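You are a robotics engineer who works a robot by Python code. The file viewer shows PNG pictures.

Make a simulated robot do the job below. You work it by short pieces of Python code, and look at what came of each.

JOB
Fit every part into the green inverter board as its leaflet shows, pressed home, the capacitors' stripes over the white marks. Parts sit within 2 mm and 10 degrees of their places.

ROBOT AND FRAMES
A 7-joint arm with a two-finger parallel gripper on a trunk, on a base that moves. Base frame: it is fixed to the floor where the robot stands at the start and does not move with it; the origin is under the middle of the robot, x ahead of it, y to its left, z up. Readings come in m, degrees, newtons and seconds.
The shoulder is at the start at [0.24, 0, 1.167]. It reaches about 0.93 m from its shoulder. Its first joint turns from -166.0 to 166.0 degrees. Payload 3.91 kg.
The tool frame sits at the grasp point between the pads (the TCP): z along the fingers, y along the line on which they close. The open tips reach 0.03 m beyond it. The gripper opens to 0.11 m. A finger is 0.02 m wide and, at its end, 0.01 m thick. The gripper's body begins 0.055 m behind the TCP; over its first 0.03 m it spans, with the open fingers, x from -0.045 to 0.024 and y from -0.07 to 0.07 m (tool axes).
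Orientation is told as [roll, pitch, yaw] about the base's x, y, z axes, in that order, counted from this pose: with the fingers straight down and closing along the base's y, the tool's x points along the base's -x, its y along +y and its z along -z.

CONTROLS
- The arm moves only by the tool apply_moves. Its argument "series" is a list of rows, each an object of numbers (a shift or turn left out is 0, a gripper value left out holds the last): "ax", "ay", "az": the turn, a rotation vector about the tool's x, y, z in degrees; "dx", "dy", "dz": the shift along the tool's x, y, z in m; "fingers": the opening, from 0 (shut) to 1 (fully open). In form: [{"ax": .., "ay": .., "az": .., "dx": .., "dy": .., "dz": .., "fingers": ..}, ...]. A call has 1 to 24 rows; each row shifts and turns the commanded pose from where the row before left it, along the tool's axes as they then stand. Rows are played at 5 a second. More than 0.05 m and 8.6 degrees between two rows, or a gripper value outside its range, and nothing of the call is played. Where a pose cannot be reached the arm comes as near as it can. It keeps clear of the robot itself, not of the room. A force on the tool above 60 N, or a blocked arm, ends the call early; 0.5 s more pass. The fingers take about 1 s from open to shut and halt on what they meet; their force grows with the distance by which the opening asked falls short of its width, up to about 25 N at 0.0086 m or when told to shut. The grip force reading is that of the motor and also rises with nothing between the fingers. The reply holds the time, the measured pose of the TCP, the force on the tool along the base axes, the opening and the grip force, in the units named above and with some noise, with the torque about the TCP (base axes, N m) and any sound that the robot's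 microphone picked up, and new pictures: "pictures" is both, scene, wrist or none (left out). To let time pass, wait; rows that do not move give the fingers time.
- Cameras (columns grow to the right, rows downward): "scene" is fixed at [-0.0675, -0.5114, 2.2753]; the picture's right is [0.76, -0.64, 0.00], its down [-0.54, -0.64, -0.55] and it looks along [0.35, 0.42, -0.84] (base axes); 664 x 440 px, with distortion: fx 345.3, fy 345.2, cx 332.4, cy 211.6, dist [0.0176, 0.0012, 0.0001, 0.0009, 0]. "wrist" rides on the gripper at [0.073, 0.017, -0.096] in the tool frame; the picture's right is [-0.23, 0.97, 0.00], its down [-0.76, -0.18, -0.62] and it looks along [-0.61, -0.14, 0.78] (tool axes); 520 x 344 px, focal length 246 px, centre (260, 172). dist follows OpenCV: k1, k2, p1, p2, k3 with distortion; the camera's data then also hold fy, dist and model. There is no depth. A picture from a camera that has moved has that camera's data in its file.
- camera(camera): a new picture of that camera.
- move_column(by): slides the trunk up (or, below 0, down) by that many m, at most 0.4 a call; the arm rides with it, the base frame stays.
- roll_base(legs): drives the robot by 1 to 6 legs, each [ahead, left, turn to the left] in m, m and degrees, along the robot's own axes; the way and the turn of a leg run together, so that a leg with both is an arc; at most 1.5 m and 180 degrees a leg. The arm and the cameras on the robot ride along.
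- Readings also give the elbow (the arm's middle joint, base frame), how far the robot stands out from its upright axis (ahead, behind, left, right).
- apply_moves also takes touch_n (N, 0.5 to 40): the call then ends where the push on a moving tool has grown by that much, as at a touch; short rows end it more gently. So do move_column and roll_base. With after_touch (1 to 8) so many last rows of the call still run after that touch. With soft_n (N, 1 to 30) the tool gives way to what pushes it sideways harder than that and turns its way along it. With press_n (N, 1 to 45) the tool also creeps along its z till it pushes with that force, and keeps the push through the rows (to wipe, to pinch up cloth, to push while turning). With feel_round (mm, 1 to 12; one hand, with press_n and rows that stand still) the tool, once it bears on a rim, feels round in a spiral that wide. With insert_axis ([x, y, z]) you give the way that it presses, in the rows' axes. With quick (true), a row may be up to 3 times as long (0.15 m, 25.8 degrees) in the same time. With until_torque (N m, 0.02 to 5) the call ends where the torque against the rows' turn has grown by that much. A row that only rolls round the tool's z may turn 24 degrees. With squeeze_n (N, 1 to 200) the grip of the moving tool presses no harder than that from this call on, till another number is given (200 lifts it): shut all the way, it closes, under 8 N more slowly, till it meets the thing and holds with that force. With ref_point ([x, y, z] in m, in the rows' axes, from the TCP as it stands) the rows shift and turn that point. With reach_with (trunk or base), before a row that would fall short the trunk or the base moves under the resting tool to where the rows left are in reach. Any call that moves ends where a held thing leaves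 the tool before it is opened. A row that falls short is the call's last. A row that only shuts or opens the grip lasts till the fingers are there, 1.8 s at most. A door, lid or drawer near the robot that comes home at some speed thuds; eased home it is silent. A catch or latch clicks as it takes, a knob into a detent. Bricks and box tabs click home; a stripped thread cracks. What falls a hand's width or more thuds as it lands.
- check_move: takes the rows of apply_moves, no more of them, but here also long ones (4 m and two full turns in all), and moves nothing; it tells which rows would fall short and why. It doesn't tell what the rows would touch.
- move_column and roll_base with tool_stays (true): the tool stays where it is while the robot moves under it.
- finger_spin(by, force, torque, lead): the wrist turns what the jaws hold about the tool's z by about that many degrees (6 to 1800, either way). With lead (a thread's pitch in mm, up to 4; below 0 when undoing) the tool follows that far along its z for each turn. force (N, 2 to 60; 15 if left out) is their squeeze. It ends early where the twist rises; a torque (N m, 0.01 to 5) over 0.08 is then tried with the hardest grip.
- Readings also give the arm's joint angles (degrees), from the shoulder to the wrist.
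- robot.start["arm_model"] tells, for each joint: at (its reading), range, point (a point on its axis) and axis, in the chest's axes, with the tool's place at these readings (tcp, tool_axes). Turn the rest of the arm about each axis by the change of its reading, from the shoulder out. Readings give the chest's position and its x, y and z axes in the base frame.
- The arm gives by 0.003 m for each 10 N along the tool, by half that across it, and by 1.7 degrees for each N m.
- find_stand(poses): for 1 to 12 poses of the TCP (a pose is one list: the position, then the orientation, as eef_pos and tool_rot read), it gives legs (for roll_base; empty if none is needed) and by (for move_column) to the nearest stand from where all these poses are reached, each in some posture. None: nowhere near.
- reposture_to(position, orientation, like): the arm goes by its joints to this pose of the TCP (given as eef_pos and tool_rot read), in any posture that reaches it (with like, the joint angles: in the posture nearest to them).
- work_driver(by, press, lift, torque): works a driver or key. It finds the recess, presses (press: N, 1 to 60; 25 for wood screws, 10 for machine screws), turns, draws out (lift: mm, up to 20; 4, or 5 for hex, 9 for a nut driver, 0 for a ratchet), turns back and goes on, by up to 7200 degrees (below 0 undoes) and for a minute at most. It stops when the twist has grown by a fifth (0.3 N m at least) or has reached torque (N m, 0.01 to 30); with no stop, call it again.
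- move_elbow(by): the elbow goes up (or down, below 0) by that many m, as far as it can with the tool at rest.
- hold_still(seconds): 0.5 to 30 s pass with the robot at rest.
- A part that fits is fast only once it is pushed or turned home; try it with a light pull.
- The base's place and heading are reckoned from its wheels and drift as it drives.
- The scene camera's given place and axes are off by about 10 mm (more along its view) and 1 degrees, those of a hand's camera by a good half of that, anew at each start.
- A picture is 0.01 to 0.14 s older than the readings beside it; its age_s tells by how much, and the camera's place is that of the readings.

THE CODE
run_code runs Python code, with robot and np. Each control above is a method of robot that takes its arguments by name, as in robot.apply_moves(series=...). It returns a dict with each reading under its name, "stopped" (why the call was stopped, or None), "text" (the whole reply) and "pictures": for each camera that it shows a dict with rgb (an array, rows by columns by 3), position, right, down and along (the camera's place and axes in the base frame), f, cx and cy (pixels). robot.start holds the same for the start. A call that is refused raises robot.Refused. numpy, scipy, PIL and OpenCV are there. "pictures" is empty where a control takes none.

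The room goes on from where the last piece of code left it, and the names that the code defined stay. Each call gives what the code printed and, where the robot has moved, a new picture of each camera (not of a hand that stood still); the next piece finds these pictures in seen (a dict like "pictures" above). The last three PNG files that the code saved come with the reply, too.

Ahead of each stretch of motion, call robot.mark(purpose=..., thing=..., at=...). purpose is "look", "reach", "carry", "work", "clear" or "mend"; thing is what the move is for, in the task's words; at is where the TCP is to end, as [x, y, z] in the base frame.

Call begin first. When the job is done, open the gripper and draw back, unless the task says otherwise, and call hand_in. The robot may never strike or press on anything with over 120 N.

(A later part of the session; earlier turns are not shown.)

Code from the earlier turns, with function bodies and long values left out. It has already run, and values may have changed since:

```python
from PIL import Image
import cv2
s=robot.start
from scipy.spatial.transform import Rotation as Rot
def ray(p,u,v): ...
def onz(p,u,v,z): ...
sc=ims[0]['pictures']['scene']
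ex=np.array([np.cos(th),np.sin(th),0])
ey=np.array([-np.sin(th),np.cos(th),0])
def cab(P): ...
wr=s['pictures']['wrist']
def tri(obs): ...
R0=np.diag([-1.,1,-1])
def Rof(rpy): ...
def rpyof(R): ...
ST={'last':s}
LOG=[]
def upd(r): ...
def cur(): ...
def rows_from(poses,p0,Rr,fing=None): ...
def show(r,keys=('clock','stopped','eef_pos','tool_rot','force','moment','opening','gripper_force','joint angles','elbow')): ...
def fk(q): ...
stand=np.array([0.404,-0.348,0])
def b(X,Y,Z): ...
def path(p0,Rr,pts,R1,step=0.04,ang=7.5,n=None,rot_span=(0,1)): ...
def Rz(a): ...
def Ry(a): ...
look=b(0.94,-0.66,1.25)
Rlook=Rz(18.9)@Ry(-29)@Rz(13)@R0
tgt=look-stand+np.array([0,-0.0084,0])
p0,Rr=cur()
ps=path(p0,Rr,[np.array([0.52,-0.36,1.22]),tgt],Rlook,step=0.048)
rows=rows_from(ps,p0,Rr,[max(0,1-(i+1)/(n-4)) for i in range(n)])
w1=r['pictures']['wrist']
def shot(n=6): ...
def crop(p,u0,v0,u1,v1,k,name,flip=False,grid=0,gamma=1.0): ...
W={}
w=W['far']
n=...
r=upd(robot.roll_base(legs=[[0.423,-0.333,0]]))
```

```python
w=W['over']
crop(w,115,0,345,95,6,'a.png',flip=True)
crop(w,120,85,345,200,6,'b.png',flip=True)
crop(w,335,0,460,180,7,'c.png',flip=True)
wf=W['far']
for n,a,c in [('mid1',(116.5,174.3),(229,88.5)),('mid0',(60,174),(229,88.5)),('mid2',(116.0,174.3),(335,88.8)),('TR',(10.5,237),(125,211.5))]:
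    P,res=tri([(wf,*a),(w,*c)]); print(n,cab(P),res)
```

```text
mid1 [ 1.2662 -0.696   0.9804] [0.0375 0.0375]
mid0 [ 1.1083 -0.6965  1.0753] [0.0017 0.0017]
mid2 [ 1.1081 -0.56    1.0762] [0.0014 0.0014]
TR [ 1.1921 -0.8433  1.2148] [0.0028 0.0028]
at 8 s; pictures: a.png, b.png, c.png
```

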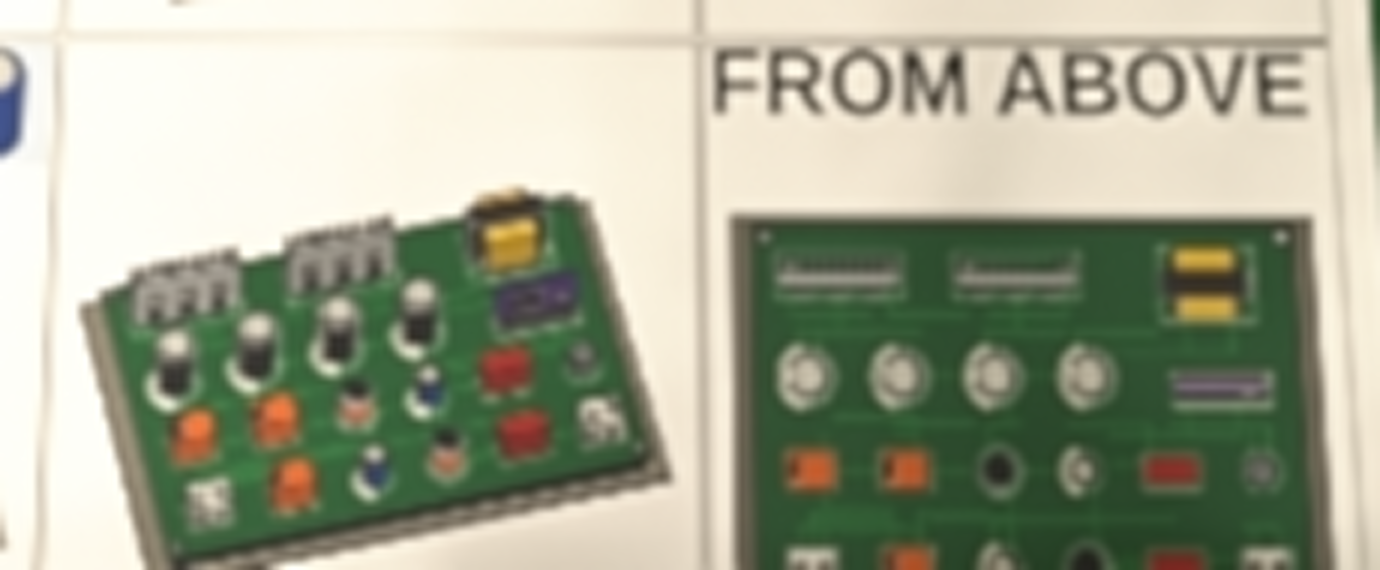

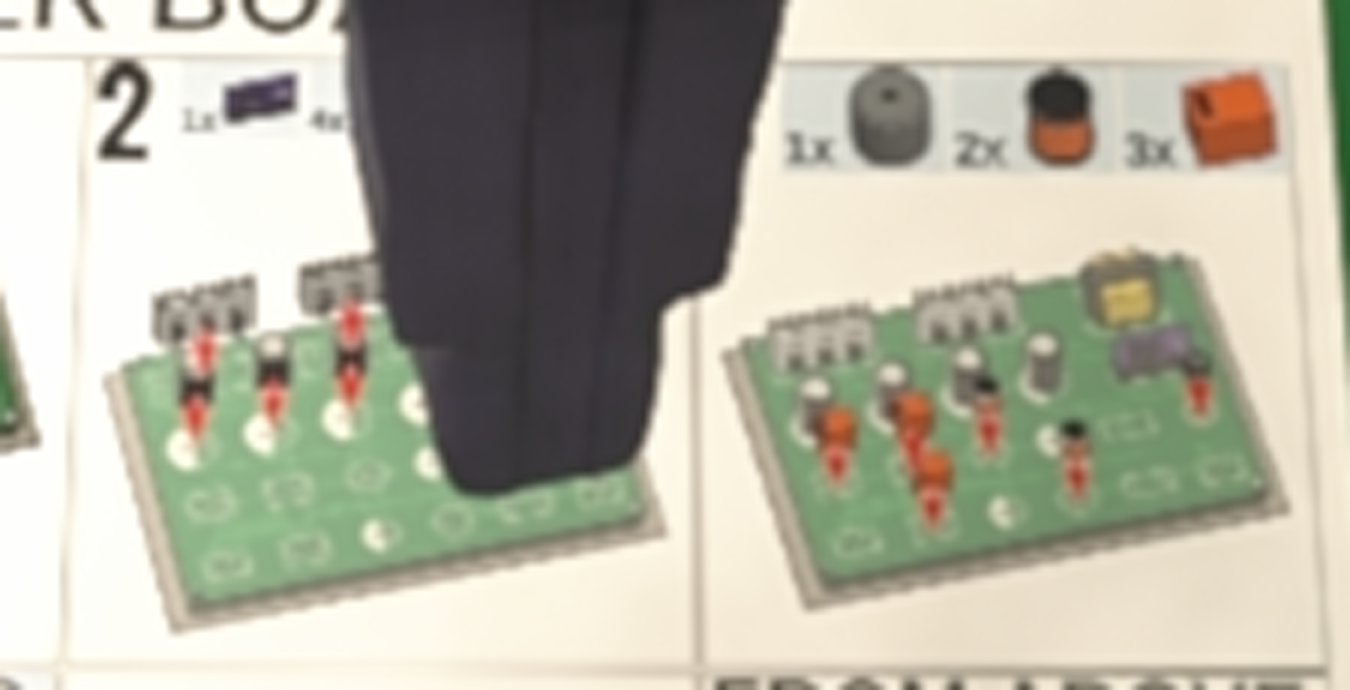

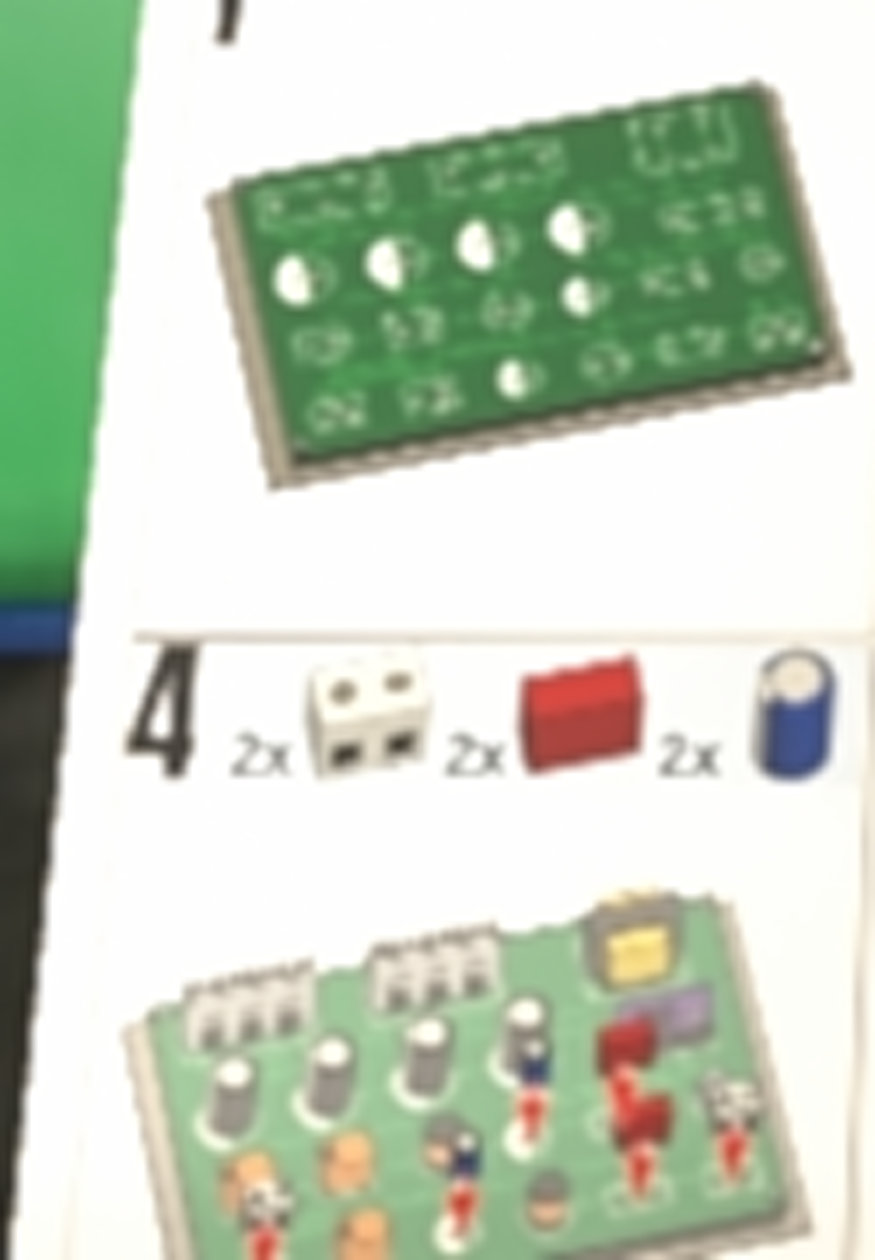

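```python
def go(pts,R1=None,f=None,fspan=(0,1),step=0.04,ang=7.5,n=None,rot_span=(0,1),tail=0,quiet=False,**kw):
    p0,Rr=cur()
    if R1 is None: R1=Rr
    if isinstance(pts,np.ndarray) and pts.ndim==1: pts=[pts]
    ps=path(p0,Rr,pts,R1,step=step,ang=ang,n=n,rot_span=rot_span); k=len(ps)
    fing=None
    if f is not None:
        f0=ST.get('f',0.0); fing=[f0+(f-f0)*np.clip(((i+1)/k-fspan[0])/(fspan[1]-fspan[0]),0,1) for i in range(k)]; ST['f']=f
    rows=rows_from(ps,p0,Rr,fing)+[{'dx':0.0}]*tail
    assert len(rows)<=24,len(rows)
    r=upd(robot.apply_moves(series=rows,**kw))
    if not quiet: show(r)
    return r
ST['f']=0.0
T=b(0.872,-0.585,1.12)
robot.mark(purpose='reach',thing='parts on the foam',at=list(map(float,T)))
r=go(T,Rz(18.9+13)@R0,step=0.03,ang=5)
W['o2']=shot(10)
crop(W['o2'],0,0,520,260,3,'a.png',flip=True)
```

```text
{'clock': 10.0, 'stopped': None, 'eef_pos': [1.0154, -0.2704, 1.1205], 'tool_rot': [0.0, 0.1, 31.9], 'force': [0.2, 0.0, 0.5], 'moment': [-0.01, 0.0, 0.0], 'opening': 0.0001, 'gripper_force': 17.6, 'joint angles': [-75.7, 103.3, 69.4, 126.9, -113.1, -97.7, -86.6], 'elbow': [0.786, 0.0008, 1.264]}
    ["joints allow a turn about the tool's z of: [260.0, -70.0]"]
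at 10 s; pictures: scene, wrist, a.png
```

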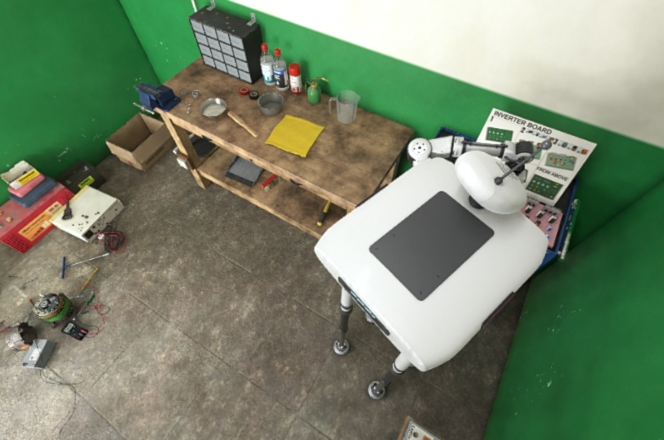

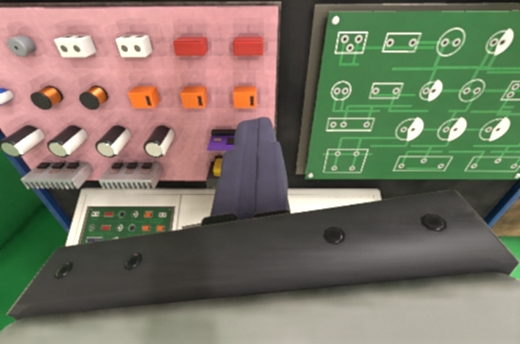

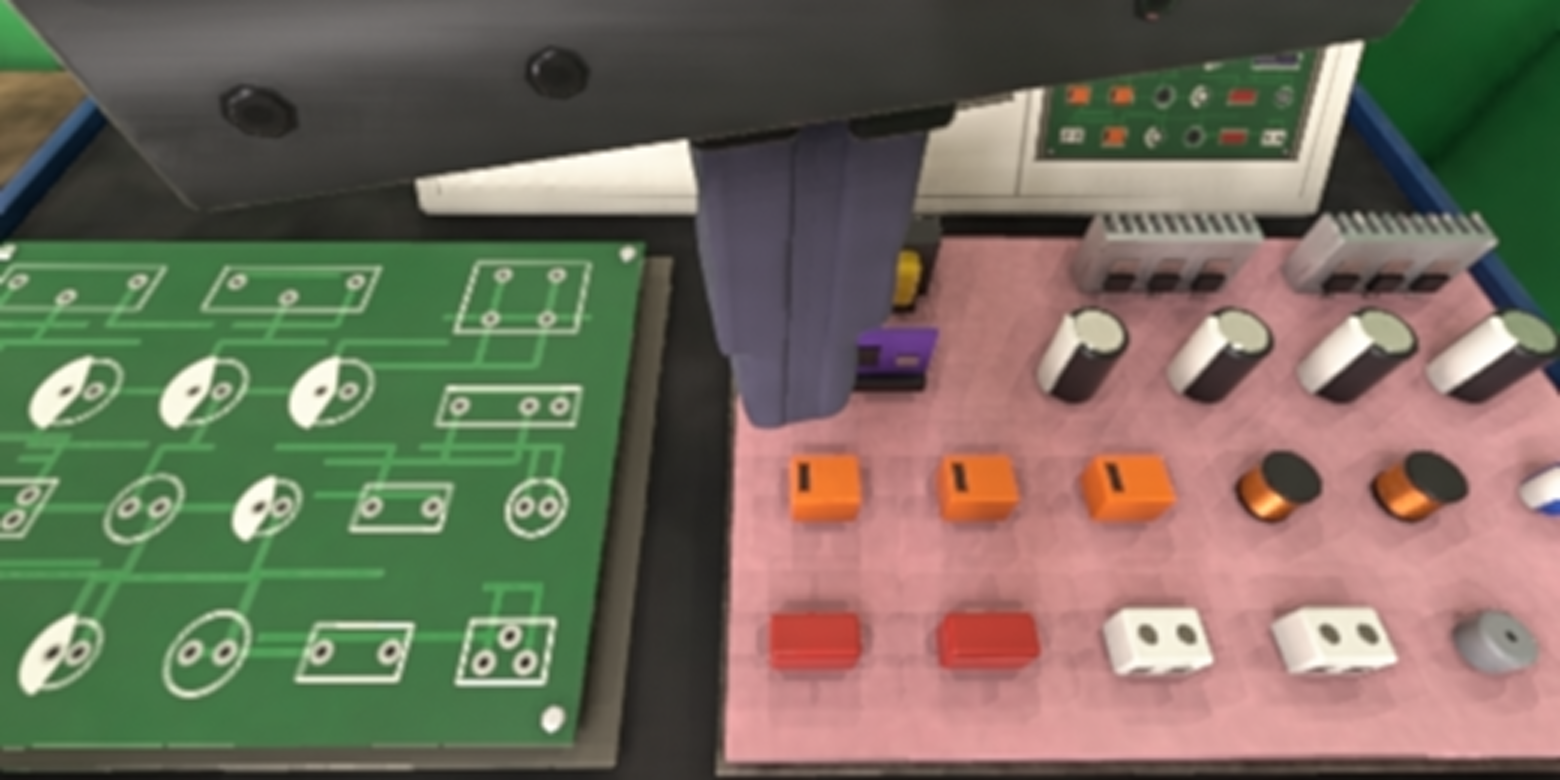

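```python
def proj(p,P):
    P=np.atleast_2d(P)-p['position']; z=P@p['along']
    return np.c_[p['cx']+p['f']*(P@p['right'])/z, p['cy']+p['f']*(P@p['down'])/z]
w=W['o2']
def un(x,y,k,u1,v1): return (u1-0.5-x/k, v1-0.5-y/k)   # flipped crop -> pixel
prs={'scrBR':((767,692),(628,254)),'scrFR':((1068,1022),(553,719)),'buz':((886,879),(536,507)),'red1':((765,880),(401,508)),'red2':((840,980),(355,652)),'ind':((707,982),(207,653))}
for n,(a,c) in prs.items():
    P,res=tri([(wf,*un(*a,5,270,250)),(w,*un(*c,3,520,260))]); print(n,cab(P),res)
P,res=tri([(W['over'],*un(810,470,6,345,95)),(w,*un(1079,95,3,520,260))]); print(cab(P),res)
P,res=tri([(W['over'],*un(1171,472,6,345,95)),(w,*un(1241,96,3,520,260))]); print(cab(P),res)
print(w['position'],w['right'],w['down'],w['along'],w['f'],w['cx'],w['cy'])
crop(w,0,0,260,250,6,'a.png',flip=True)
crop(w,290,0,520,200,6,'b.png',flip=True)
crop(w,70,195,200,250,10,'c.png',flip=True)
```

```text
scrBR [ 0.9967 -0.523   0.9717] [0.0003 0.0003]
scrFR [ 0.8277 -0.5229  0.974 ] [0.0008 0.0008]
buz [ 0.8882 -0.5057  0.9721] [0.0006 0.0006]
red1 [ 0.8872 -0.4618  0.9733] [0.0002 0.0002]
red2 [ 0.8442 -0.4621  0.974 ] [0.0002 0.0002]
ind [ 0.8438 -0.4191  0.9742] [0.0001 0.0001]
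[ 1.0617 -0.7194  1.0051] [0.0022 0.0022]
[ 1.0632 -0.7936  1.0028] [0.0018 0.0018]
[ 0.9451 -0.2958  1.2147] [-0.32    0.9475 -0.0012] [0.7413 0.2511 0.6225] [ 0.59    0.1983 -0.7826] 245.8 260.0 172.0
at 10 s; pictures: a.png, b.png, c.png
```

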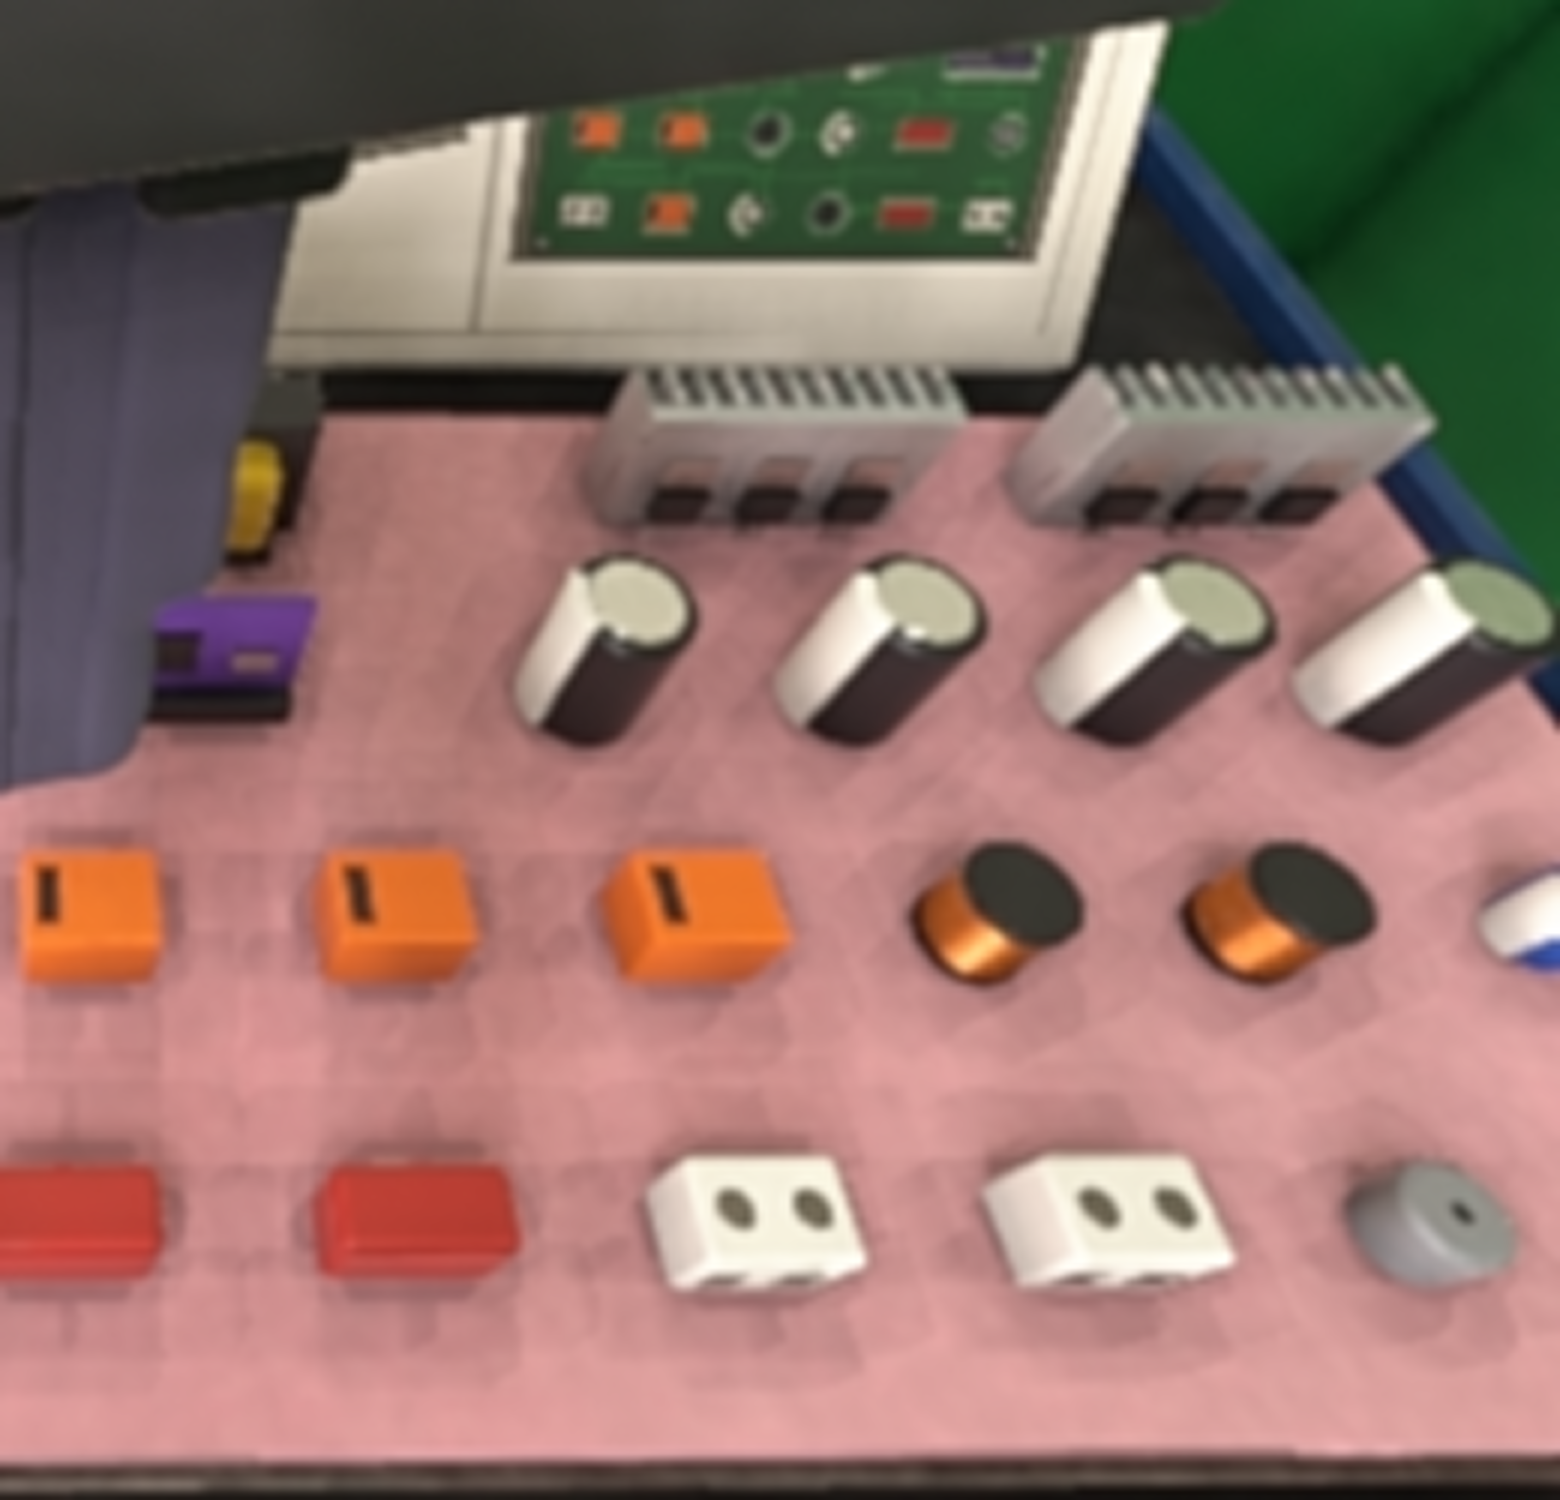

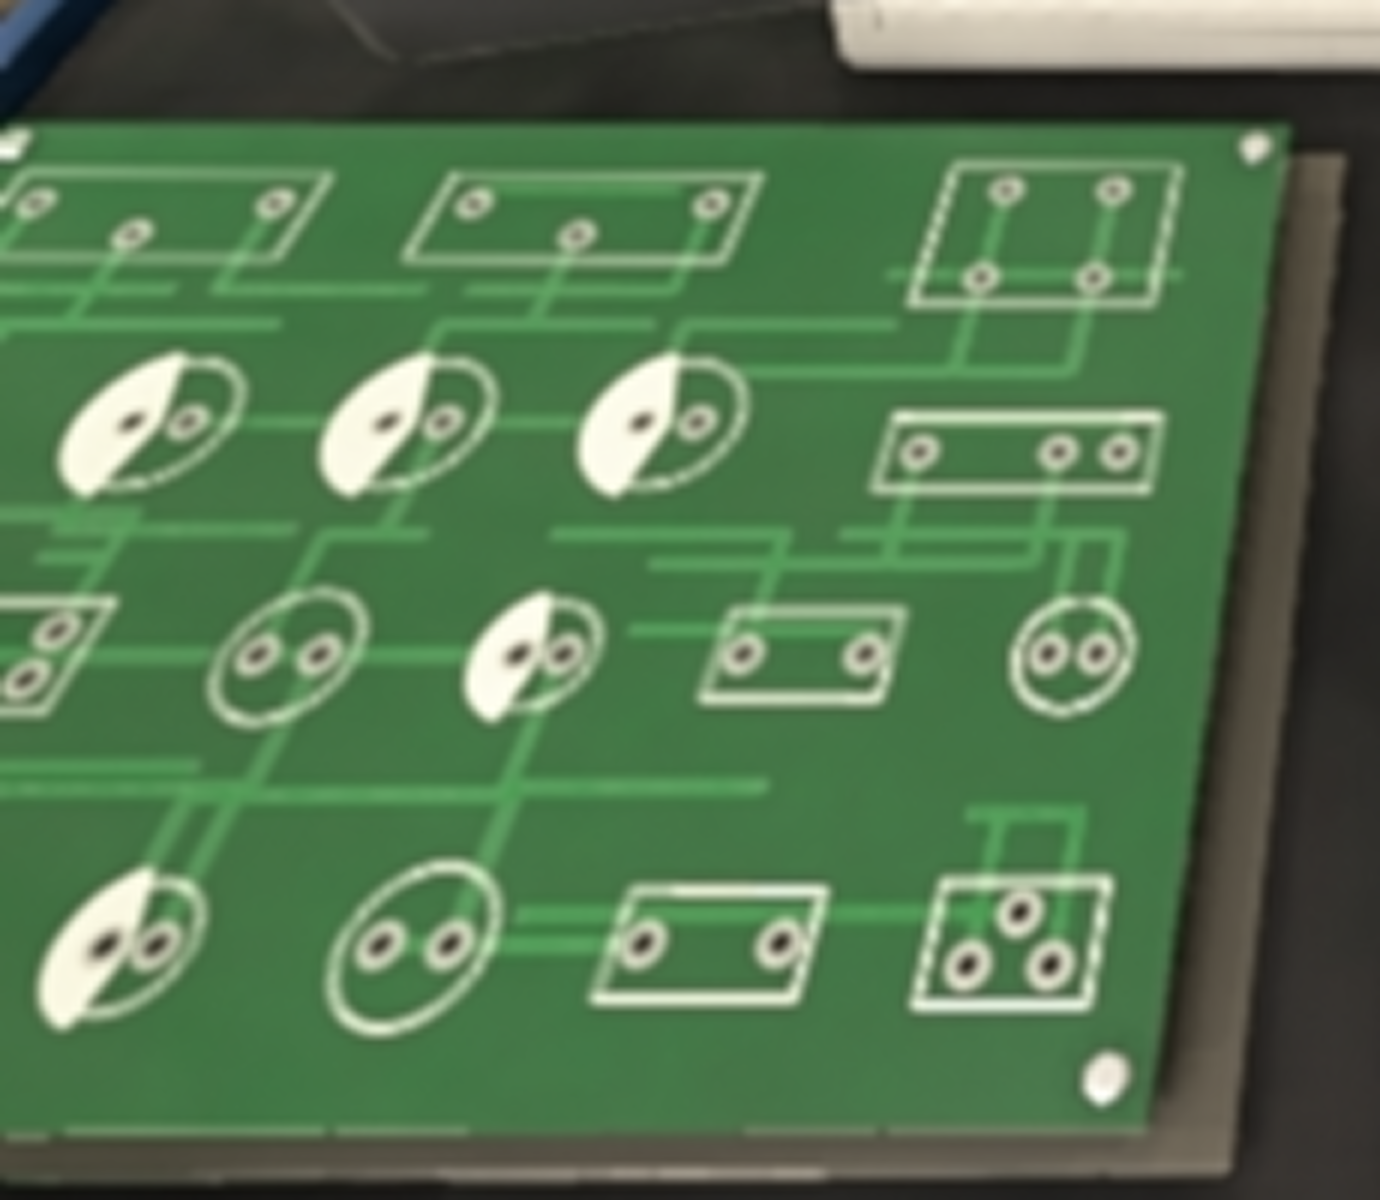

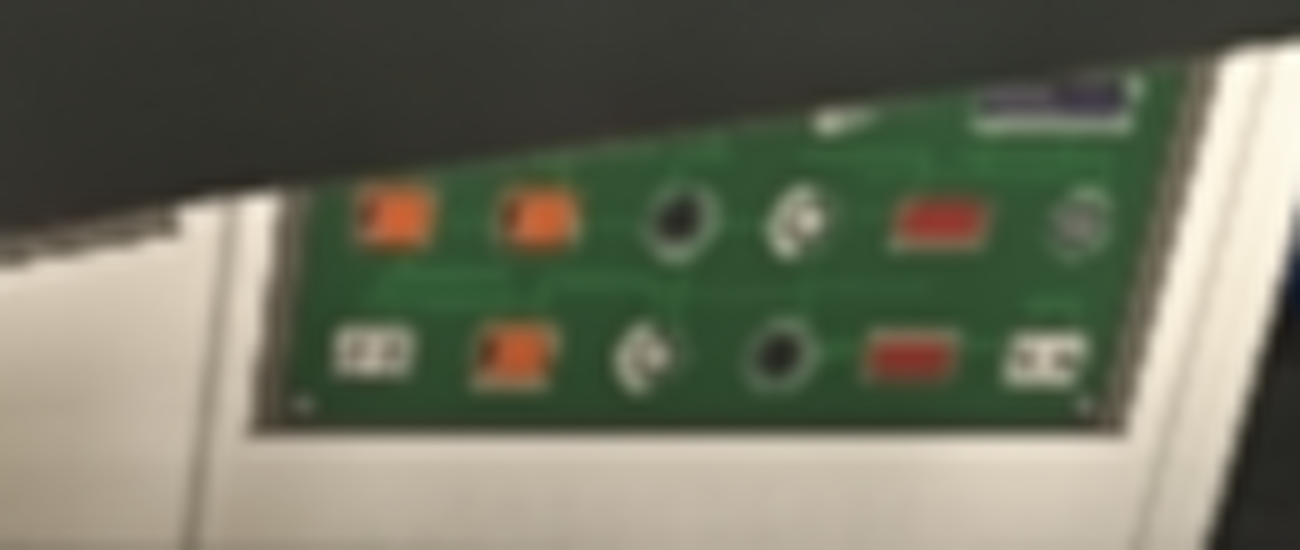

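```python
def toolcam(p,eef,rot):
    R=Rof(rot); return R.T@(p['position']-eef), R.T@np.c_[p['right'],p['down'],p['along']]
for p,e,ro in [(wr,s['eef_pos'],s['tool_rot'])]+[(W[k],W[k]['eef'],W[k]['rot']) for k in W]:
    t,Rc=toolcam(p,np.array(e),ro); print(t,Rc.T.ravel())
for i in range(4):
    q=robot.camera(camera='wrist'); p=q['pictures']['wrist']; print(q['taken'], [repr(x) for x in p['position']],[repr(x) for x in p['along']])
print(q['text'])
tc=np.mean([toolcam(W[k],W[k]['eef'],W[k]['rot'])[0] for k in W],0); Rc=Rot.from_matrix([toolcam(W[k],W[k]['eef'],W[k]['rot'])[1] for k in W]).mean().as_matrix()
def ptool(P,tc=tc,Rc=Rc):
    Q=(np.atleast_2d(P)-tc)@Rc; return np.c_[260+245.8*Q[:,0]/Q[:,2],172+245.8*Q[:,1]/Q[:,2]]
def draw(a,uv,u0,v0,k,col=(255,0,0),closed=False):
    pts=((uv-[u0,v0]+0.5)*k-0.5)
    cv2.polylines(a,[np.round(pts*16).astype(np.int32)],closed,col,1,cv2.LINE_AA,4)
out=[]
for p,op,(u0,v0,u1,v1) in [(wr,0.11,(70,125,190,245)),(wr,0.11,(340,85,460,205)),(W['o2'],0.0,(190,105,310,225))]:
    a=crop(p['rgb'].astype(np.float32),u0,v0,u1,v1,7,None,grid=10,gamma=0.6)
    for sg in(1,-1):
        y=sg*op/2
        draw(a,ptool([[.01,y,-.03],[.01,y,.03],[-.01,y,.03],[-.01,y,-.03]]),u0,v0,7)
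        draw(a,ptool([[.01,y,.03],[.01,y+sg*.01,.03],[.01,y+sg*.01,.01]]),u0,v0,7)
    out.append(a)
Image.fromarray(np.hstack(out[:2])).save('a.png');Image.fromarray(out[2]).save('b.png')
```

```text
[ 0.0693  0.0165 -0.0954] [-0.225   0.9743  0.     -0.7632 -0.1763 -0.6216 -0.6058 -0.1398  0.7833]
[ 0.0725  0.0165 -0.0959] [-0.2269  0.9739 -0.0006 -0.7627 -0.1781 -0.6218 -0.6057 -0.1407  0.7832]
[ 0.073   0.0163 -0.0939] [-0.2277  0.9737 -0.0001 -0.761  -0.178  -0.6238 -0.6074 -0.142   0.7815]
[ 0.0733  0.0156 -0.0941] [-0.229   0.9735  0.0008 -0.7609 -0.1786 -0.6238 -0.607  -0.1434  0.7815]
 ['np.float64(0.9451)', 'np.float64(-0.2958)', 'np.float64(1.2147)'] ['np.float64(0.59)', 'np.float64(0.1983)', 'np.float64(-0.7826)']
 ['np.float64(0.9451)', 'np.float64(-0.2958)', 'np.float64(1.2147)'] ['np.float64(0.59)', 'np.float64(0.1983)', 'np.float64(-0.7826)']
 ['np.float64(0.9451)', 'np.float64(-0.2958)', 'np.float64(1.2147)'] ['np.float64(0.59)', 'np.float64(0.1983)', 'np.float64(-0.7826)']
 ['np.float64(0.9451)', 'np.float64(-0.2958)', 'np.float64(1.2147)'] ['np.float64(0.59)', 'np.float64(0.1983)', 'np.float64(-0.7826)']
taken
at 10 s; pictures: a.png, b.png
```

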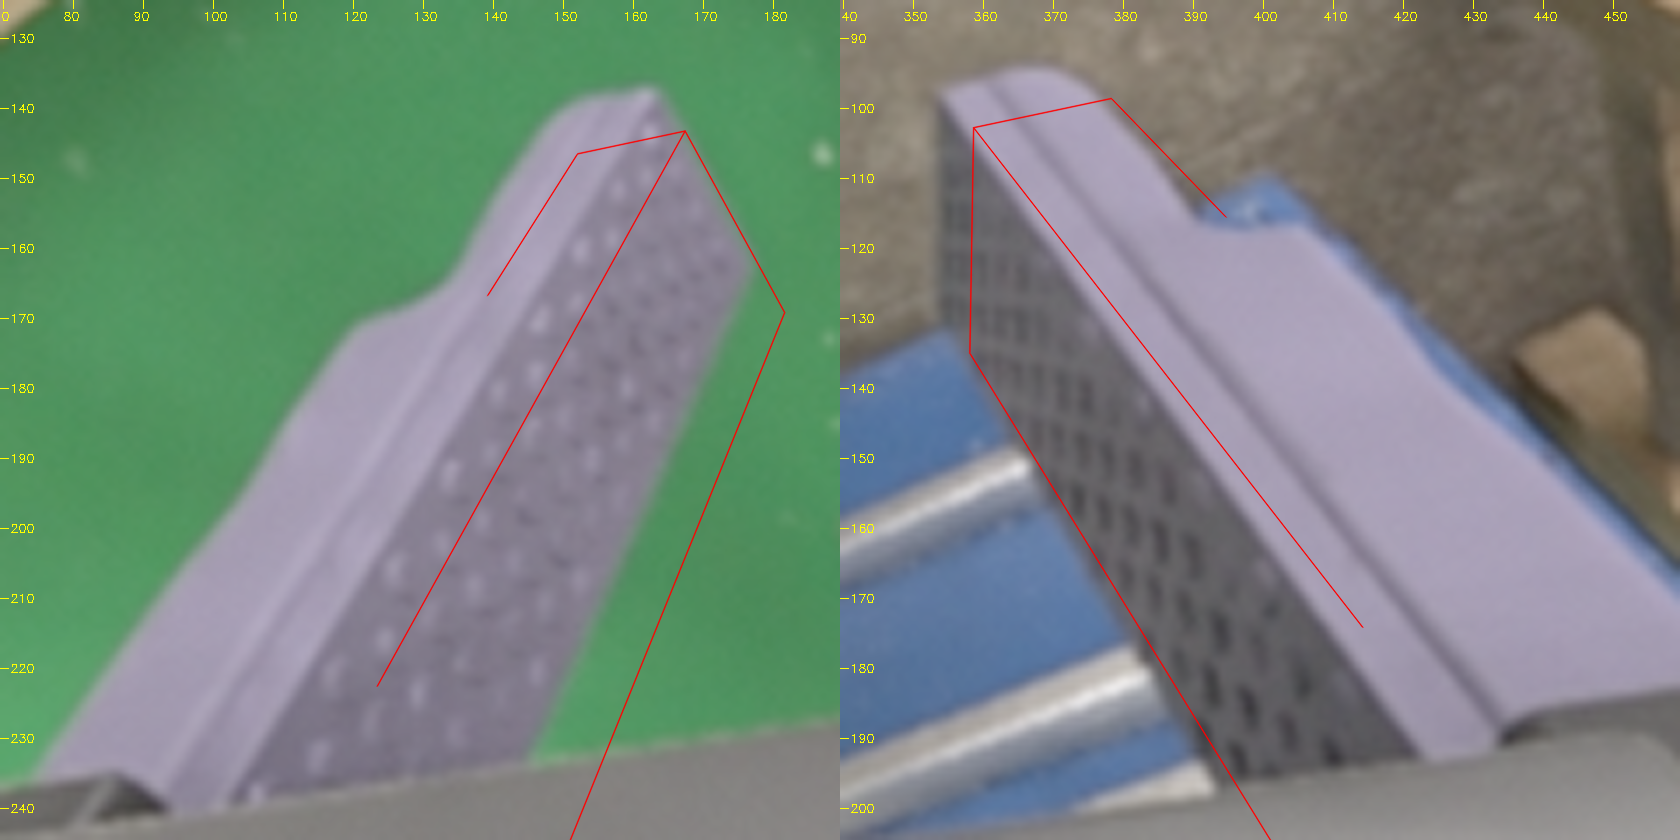

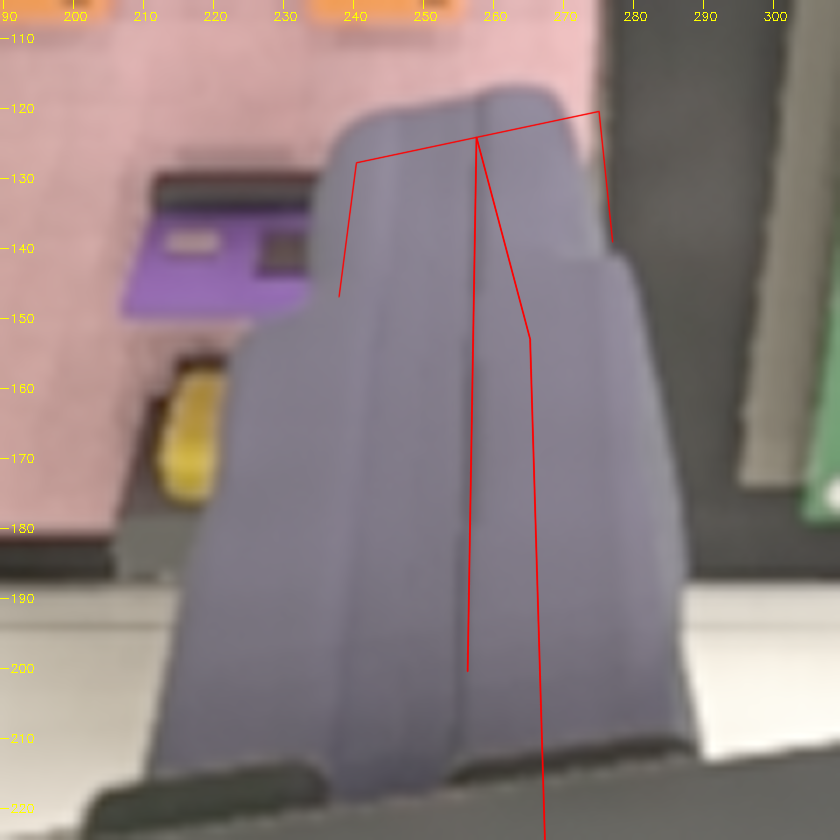

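```python
print(w1['position'],W['far']['position'],w1['along'],W['far']['along'])
for i in range(4):
    r=upd(robot.hold_still(seconds=0.5)); p=robot.camera(camera='wrist')['pictures']['wrist']
    print(r['eef_pos'],r['tool_rot'],r['force'],r['joint angles'],r['chest position'],p['position'],p['along'])
for L in LOG:
    P,R,_=fk(L['joint angles']); C=np.array(L['chest axes']).T
    print(np.array(L['chest position'])+C@P-np.array(L['eef_pos']), rpyof(C@R)-np.array(L['tool_rot']))
```

```text
[ 0.594  -0.016   1.2976] [ 0.594  -0.016   1.2976] [ 0.8762  0.2932 -0.3827] [ 0.8762  0.2932 -0.3827]
[1.0158, -0.2706, 1.1208] [0.1, 0.0, 31.9] [-0.4, -0.1, 0.4] [-75.7, 103.3, 69.4, 126.8, -113.2, -97.8, -86.7] [0.5677, -0.33, 1.1672] [ 0.9456 -0.296   1.215 ] [ 0.5901  0.1991 -0.7823]
[1.0159, -0.2705, 1.1209] [0.1, 0.0, 31.9] [-0.5, -0.2, 0.5] [-75.7, 103.3, 69.4, 126.8, -113.1, -97.8, -86.7] [0.5677, -0.33, 1.1672] [ 0.9451 -0.2947  1.2156] [ 0.5894  0.1996 -0.7828]
[1.0159, -0.2705, 1.1208] [0.1, 0.0, 31.9] [0.3, -0.8, 0.1] [-75.7, 103.3, 69.4, 126.8, -113.1, -97.8, -86.7] [0.5677, -0.33, 1.1672] [ 0.945  -0.2947  1.2155] [ 0.5893  0.1996 -0.7828]
[1.0159, -0.2705, 1.1208] [0.1, 0.0, 31.9] [-0.3, -0.1, -0.1] [-75.7, 103.3, 69.4, 126.8, -113.1, -97.8, -86.7] [0.5677, -0.33, 1.1672] [ 0.9451 -0.2947  1.2155] [ 0.5894  0.1996 -0.7828]
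[ 0.0004  0.     -0.0009] [0.0442 0.0616 0.0855]
[-0.0006 -0.0005 -0.001 ] [-0.0314  0.1153  0.0057]
[-0.0011 -0.0011 -0.0007] [-0.1005 -0.1689 -0.1408]
[-0.0014 -0.0006 -0.0009] [-0.1404  0.056   0.0367]
[-0.0012 -0.0005 -0.001 ] [-0.1347 -0.0429  0.0504]
[-0.0012 -0.0005 -0.0009] [-0.1347 -0.0429  0.0504]
[-0.0012 -0.0005 -0.0009] [-0.1347 -0.0429  0.0504]
at 12 s; pictures: scene, wrist
```

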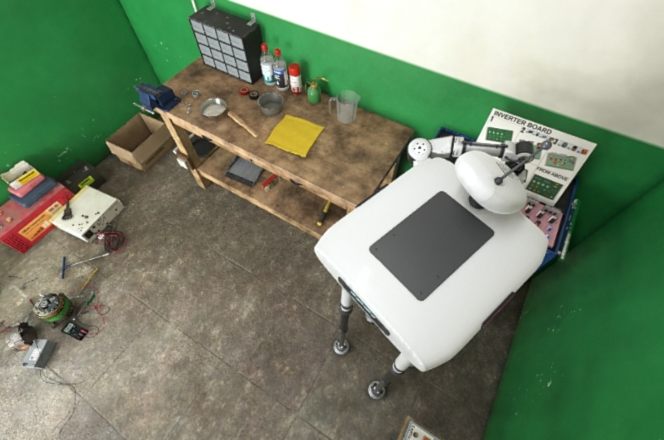

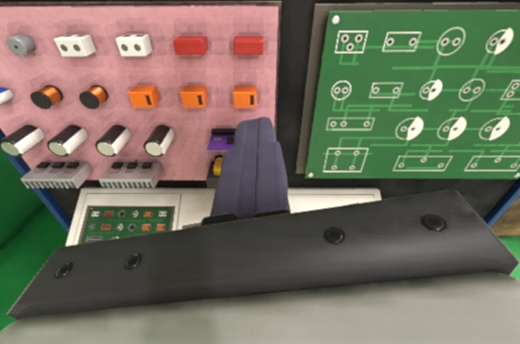

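```python
W['o3']=shot(10)
def gray(p): return p['rgb'].mean(2).astype(np.float32)
def lk(p,q,pts,win=15):
    a=np.clip(gray(p),0,255).astype(np.uint8);c=np.clip(gray(q),0,255).astype(np.uint8)
    n,st,er=cv2.calcOpticalFlowPyrLK(a,c,np.float32(pts),None,winSize=(win,win),maxLevel=1,criteria=(3,50,1e-3)); return n
pts=np.array([(351,42),(402,42),(451,42),(341,90),(386,90),(350,124),(346,160),(421,163),(190,46),(75,46),(145,97),(254,125),(335,235),(134,261)],float)
n=lk(W['o2'],W['o3'],pts)
pred=proj(W['o3'],np.array([onz(W['o2'],u,v,0.973) for u,v in pts]))
print(np.c_[pts,n-pts,pred-pts])
```

```text
[[351.      42.       0.1391  -0.7116  -1.5633  -0.3697]
 [402.      42.       0.1438  -0.7784  -1.7271  -0.2542]
 [451.      42.       0.0477  -0.656   -1.9134  -0.1433]
 [341.      90.       0.0711  -0.6389  -1.4553  -0.432 ]
 [386.      90.       0.1194  -0.7167  -1.5817  -0.3428]
 [350.     124.       0.0365  -0.621   -1.4209  -0.4294]
 [346.     160.       0.0135  -0.4647  -1.3506  -0.4385]
 [421.     163.      -0.0638  -0.48    -1.5451  -0.3216]
 [190.      46.       2.7547   1.9138  -1.2435  -0.7355]
 [ 75.      46.       0.0321  -0.8654  -1.2073  -0.994 ]
 [145.      97.       0.0089  -0.783   -1.179   -0.8169]
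 [254.     125.       0.0294  -0.0657  -1.2368  -0.6003]
 [335.     235.       0.004    0.0469  -1.2049  -0.411 ]
 [134.     261.       0.0221  -0.0782  -1.0848  -0.5777]]
at 12 s; pictures: none, as the robot has not moved
```

```python
from scipy.optimize import least_squares
from scipy.ndimage import map_coordinates, gaussian_filter
CB=np.c_[ex,ey,[0,0,1]]   # cab -> base
tc0=np.array([0.073,0.017,-0.096]); Rc0=Rot.from_matrix(np.array([[-0.225,0.9743,0],[-0.7632,-0.1763,-0.6216],[-0.6058,-0.1398,0.7833]]).T).as_matrix()
CAL=dict(t=tc0.copy(),R=Rc0.copy(),f=245.8,cx=260.,cy=172.)
def campose(w,cal=None):
    cal=cal or CAL
    R=CB.T@Rof(w['rot']); p=CB.T@w['eef']
    if 'fix' in w: R=Rot.from_rotvec(w['fix'][3:]).as_matrix()@R; p=p+w['fix'][:3]
    return p+R@cal['t'],R@cal['R']
def pj(w,P,cal=None):
    cal=cal or CAL; o,R=campose(w,cal); Q=(np.atleast_2d(P)-o)@R
    return np.c_[cal['cx']+cal['f']*Q[:,0]/Q[:,2],cal['cy']+cal['f']*Q[:,1]/Q[:,2]]
def pt(P,cal=None):
    cal=cal or CAL; Q=(np.atleast_2d(P)-cal['t'])@cal['R']
    return np.c_[cal['cx']+cal['f']*Q[:,0]/Q[:,2],cal['cy']+cal['f']*Q[:,1]/Q[:,2]]
def ry(w,u,v):
    o,R=campose(w); d=R@np.array([(u-CAL['cx'])/CAL['f'],(v-CAL['cy'])/CAL['f'],1]); return o,d/np.linalg.norm(d)
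def oz(w,u,v,z):
    o,d=ry(w,u,v); return o+d*(z-o[2])/d[2]
def tr(obs):
    A=np.zeros((3,3));bb=np.zeros(3)
    for w,u,v in obs:
        o,d=ry(w,u,v);M=np.eye(3)-np.outer(d,d);A+=M;bb+=M@o
    P=np.linalg.solve(A,bb); return P,np.array([np.linalg.norm(pj(w,P)[0]-[u,v]) for w,u,v in obs])
FP=np.array([[.01,-.055,.03],[-.01,-.055,.03],[.01,.055,.03],[-.01,.055,.03]]); FU=np.array([(163,136.7),(177.5,162),(353.4,97.3),(353.6,129)])
res=least_squares(lambda x:(pt(FP,dict(CAL,t=tc0+x))-FU).ravel(),np.zeros(3),x_scale=1e-3); print(res.x,res.fun)
CAL['t']=tc0+res.x
def rect(w,X0,X1,Y0,Y1,z,k=4000,gamma=1.0):
    # picture with X up and Y left
    Xs=X1-(np.arange(int((X1-X0)*k))+.5)/k; Ys=Y1-(np.arange(int((Y1-Y0)*k))+.5)/k
    G=np.stack(np.meshgrid(Xs,Ys,indexing='ij'),-1); uv=pj(w,np.c_[G.reshape(-1,2),np.full(G.shape[0]*G.shape[1],z)]).reshape(G.shape).astype(np.float32)
    a=cv2.remap(w['rgb'].astype(np.float32),uv[...,0],uv[...,1],cv2.INTER_CUBIC)
    a=np.ascontiguousarray((255*(np.clip(a,0,255)/255)**gamma).astype(np.uint8))
    st=0.01 if k>=3500 else 0.02
    for X in np.arange(np.ceil(X0/st)*st,X1,st):
        y=int((X1-X)*k); cv2.line(a,(0,y),(8,y),(255,255,0),1); cv2.putText(a,'%.2f'%X,(10,y+4),0,0.35,(255,255,0),1)
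    for Y in np.arange(np.ceil(Y0/st)*st,Y1,st):
        x=int((Y1-Y)*k); cv2.line(a,(x,0),(x,8),(255,255,0),1); cv2.putText(a,'%.2f'%-Y,(x-12,20),0,0.35,(255,255,0),1)
    return a
Image.fromarray(rect(W['o3'],0.80,1.03,-0.56,-0.24,0.973)).save('a.png')
Image.fromarray(rect(W['o3'],0.80,1.06,-0.92,-0.56,0.973)).save('b.png')
Image.fromarray(rect(W['far'],0.80,1.06,-0.62,-0.24,0.973)).save('c.png')
```

```text
[-0.0034  0.0008 -0.0015] [ 0.2722  0.128   0.1668  1.2296 -0.0194 -1.0614 -0.3955 -0.0755]
at 12 s; pictures: a.png, b.png, c.png
```

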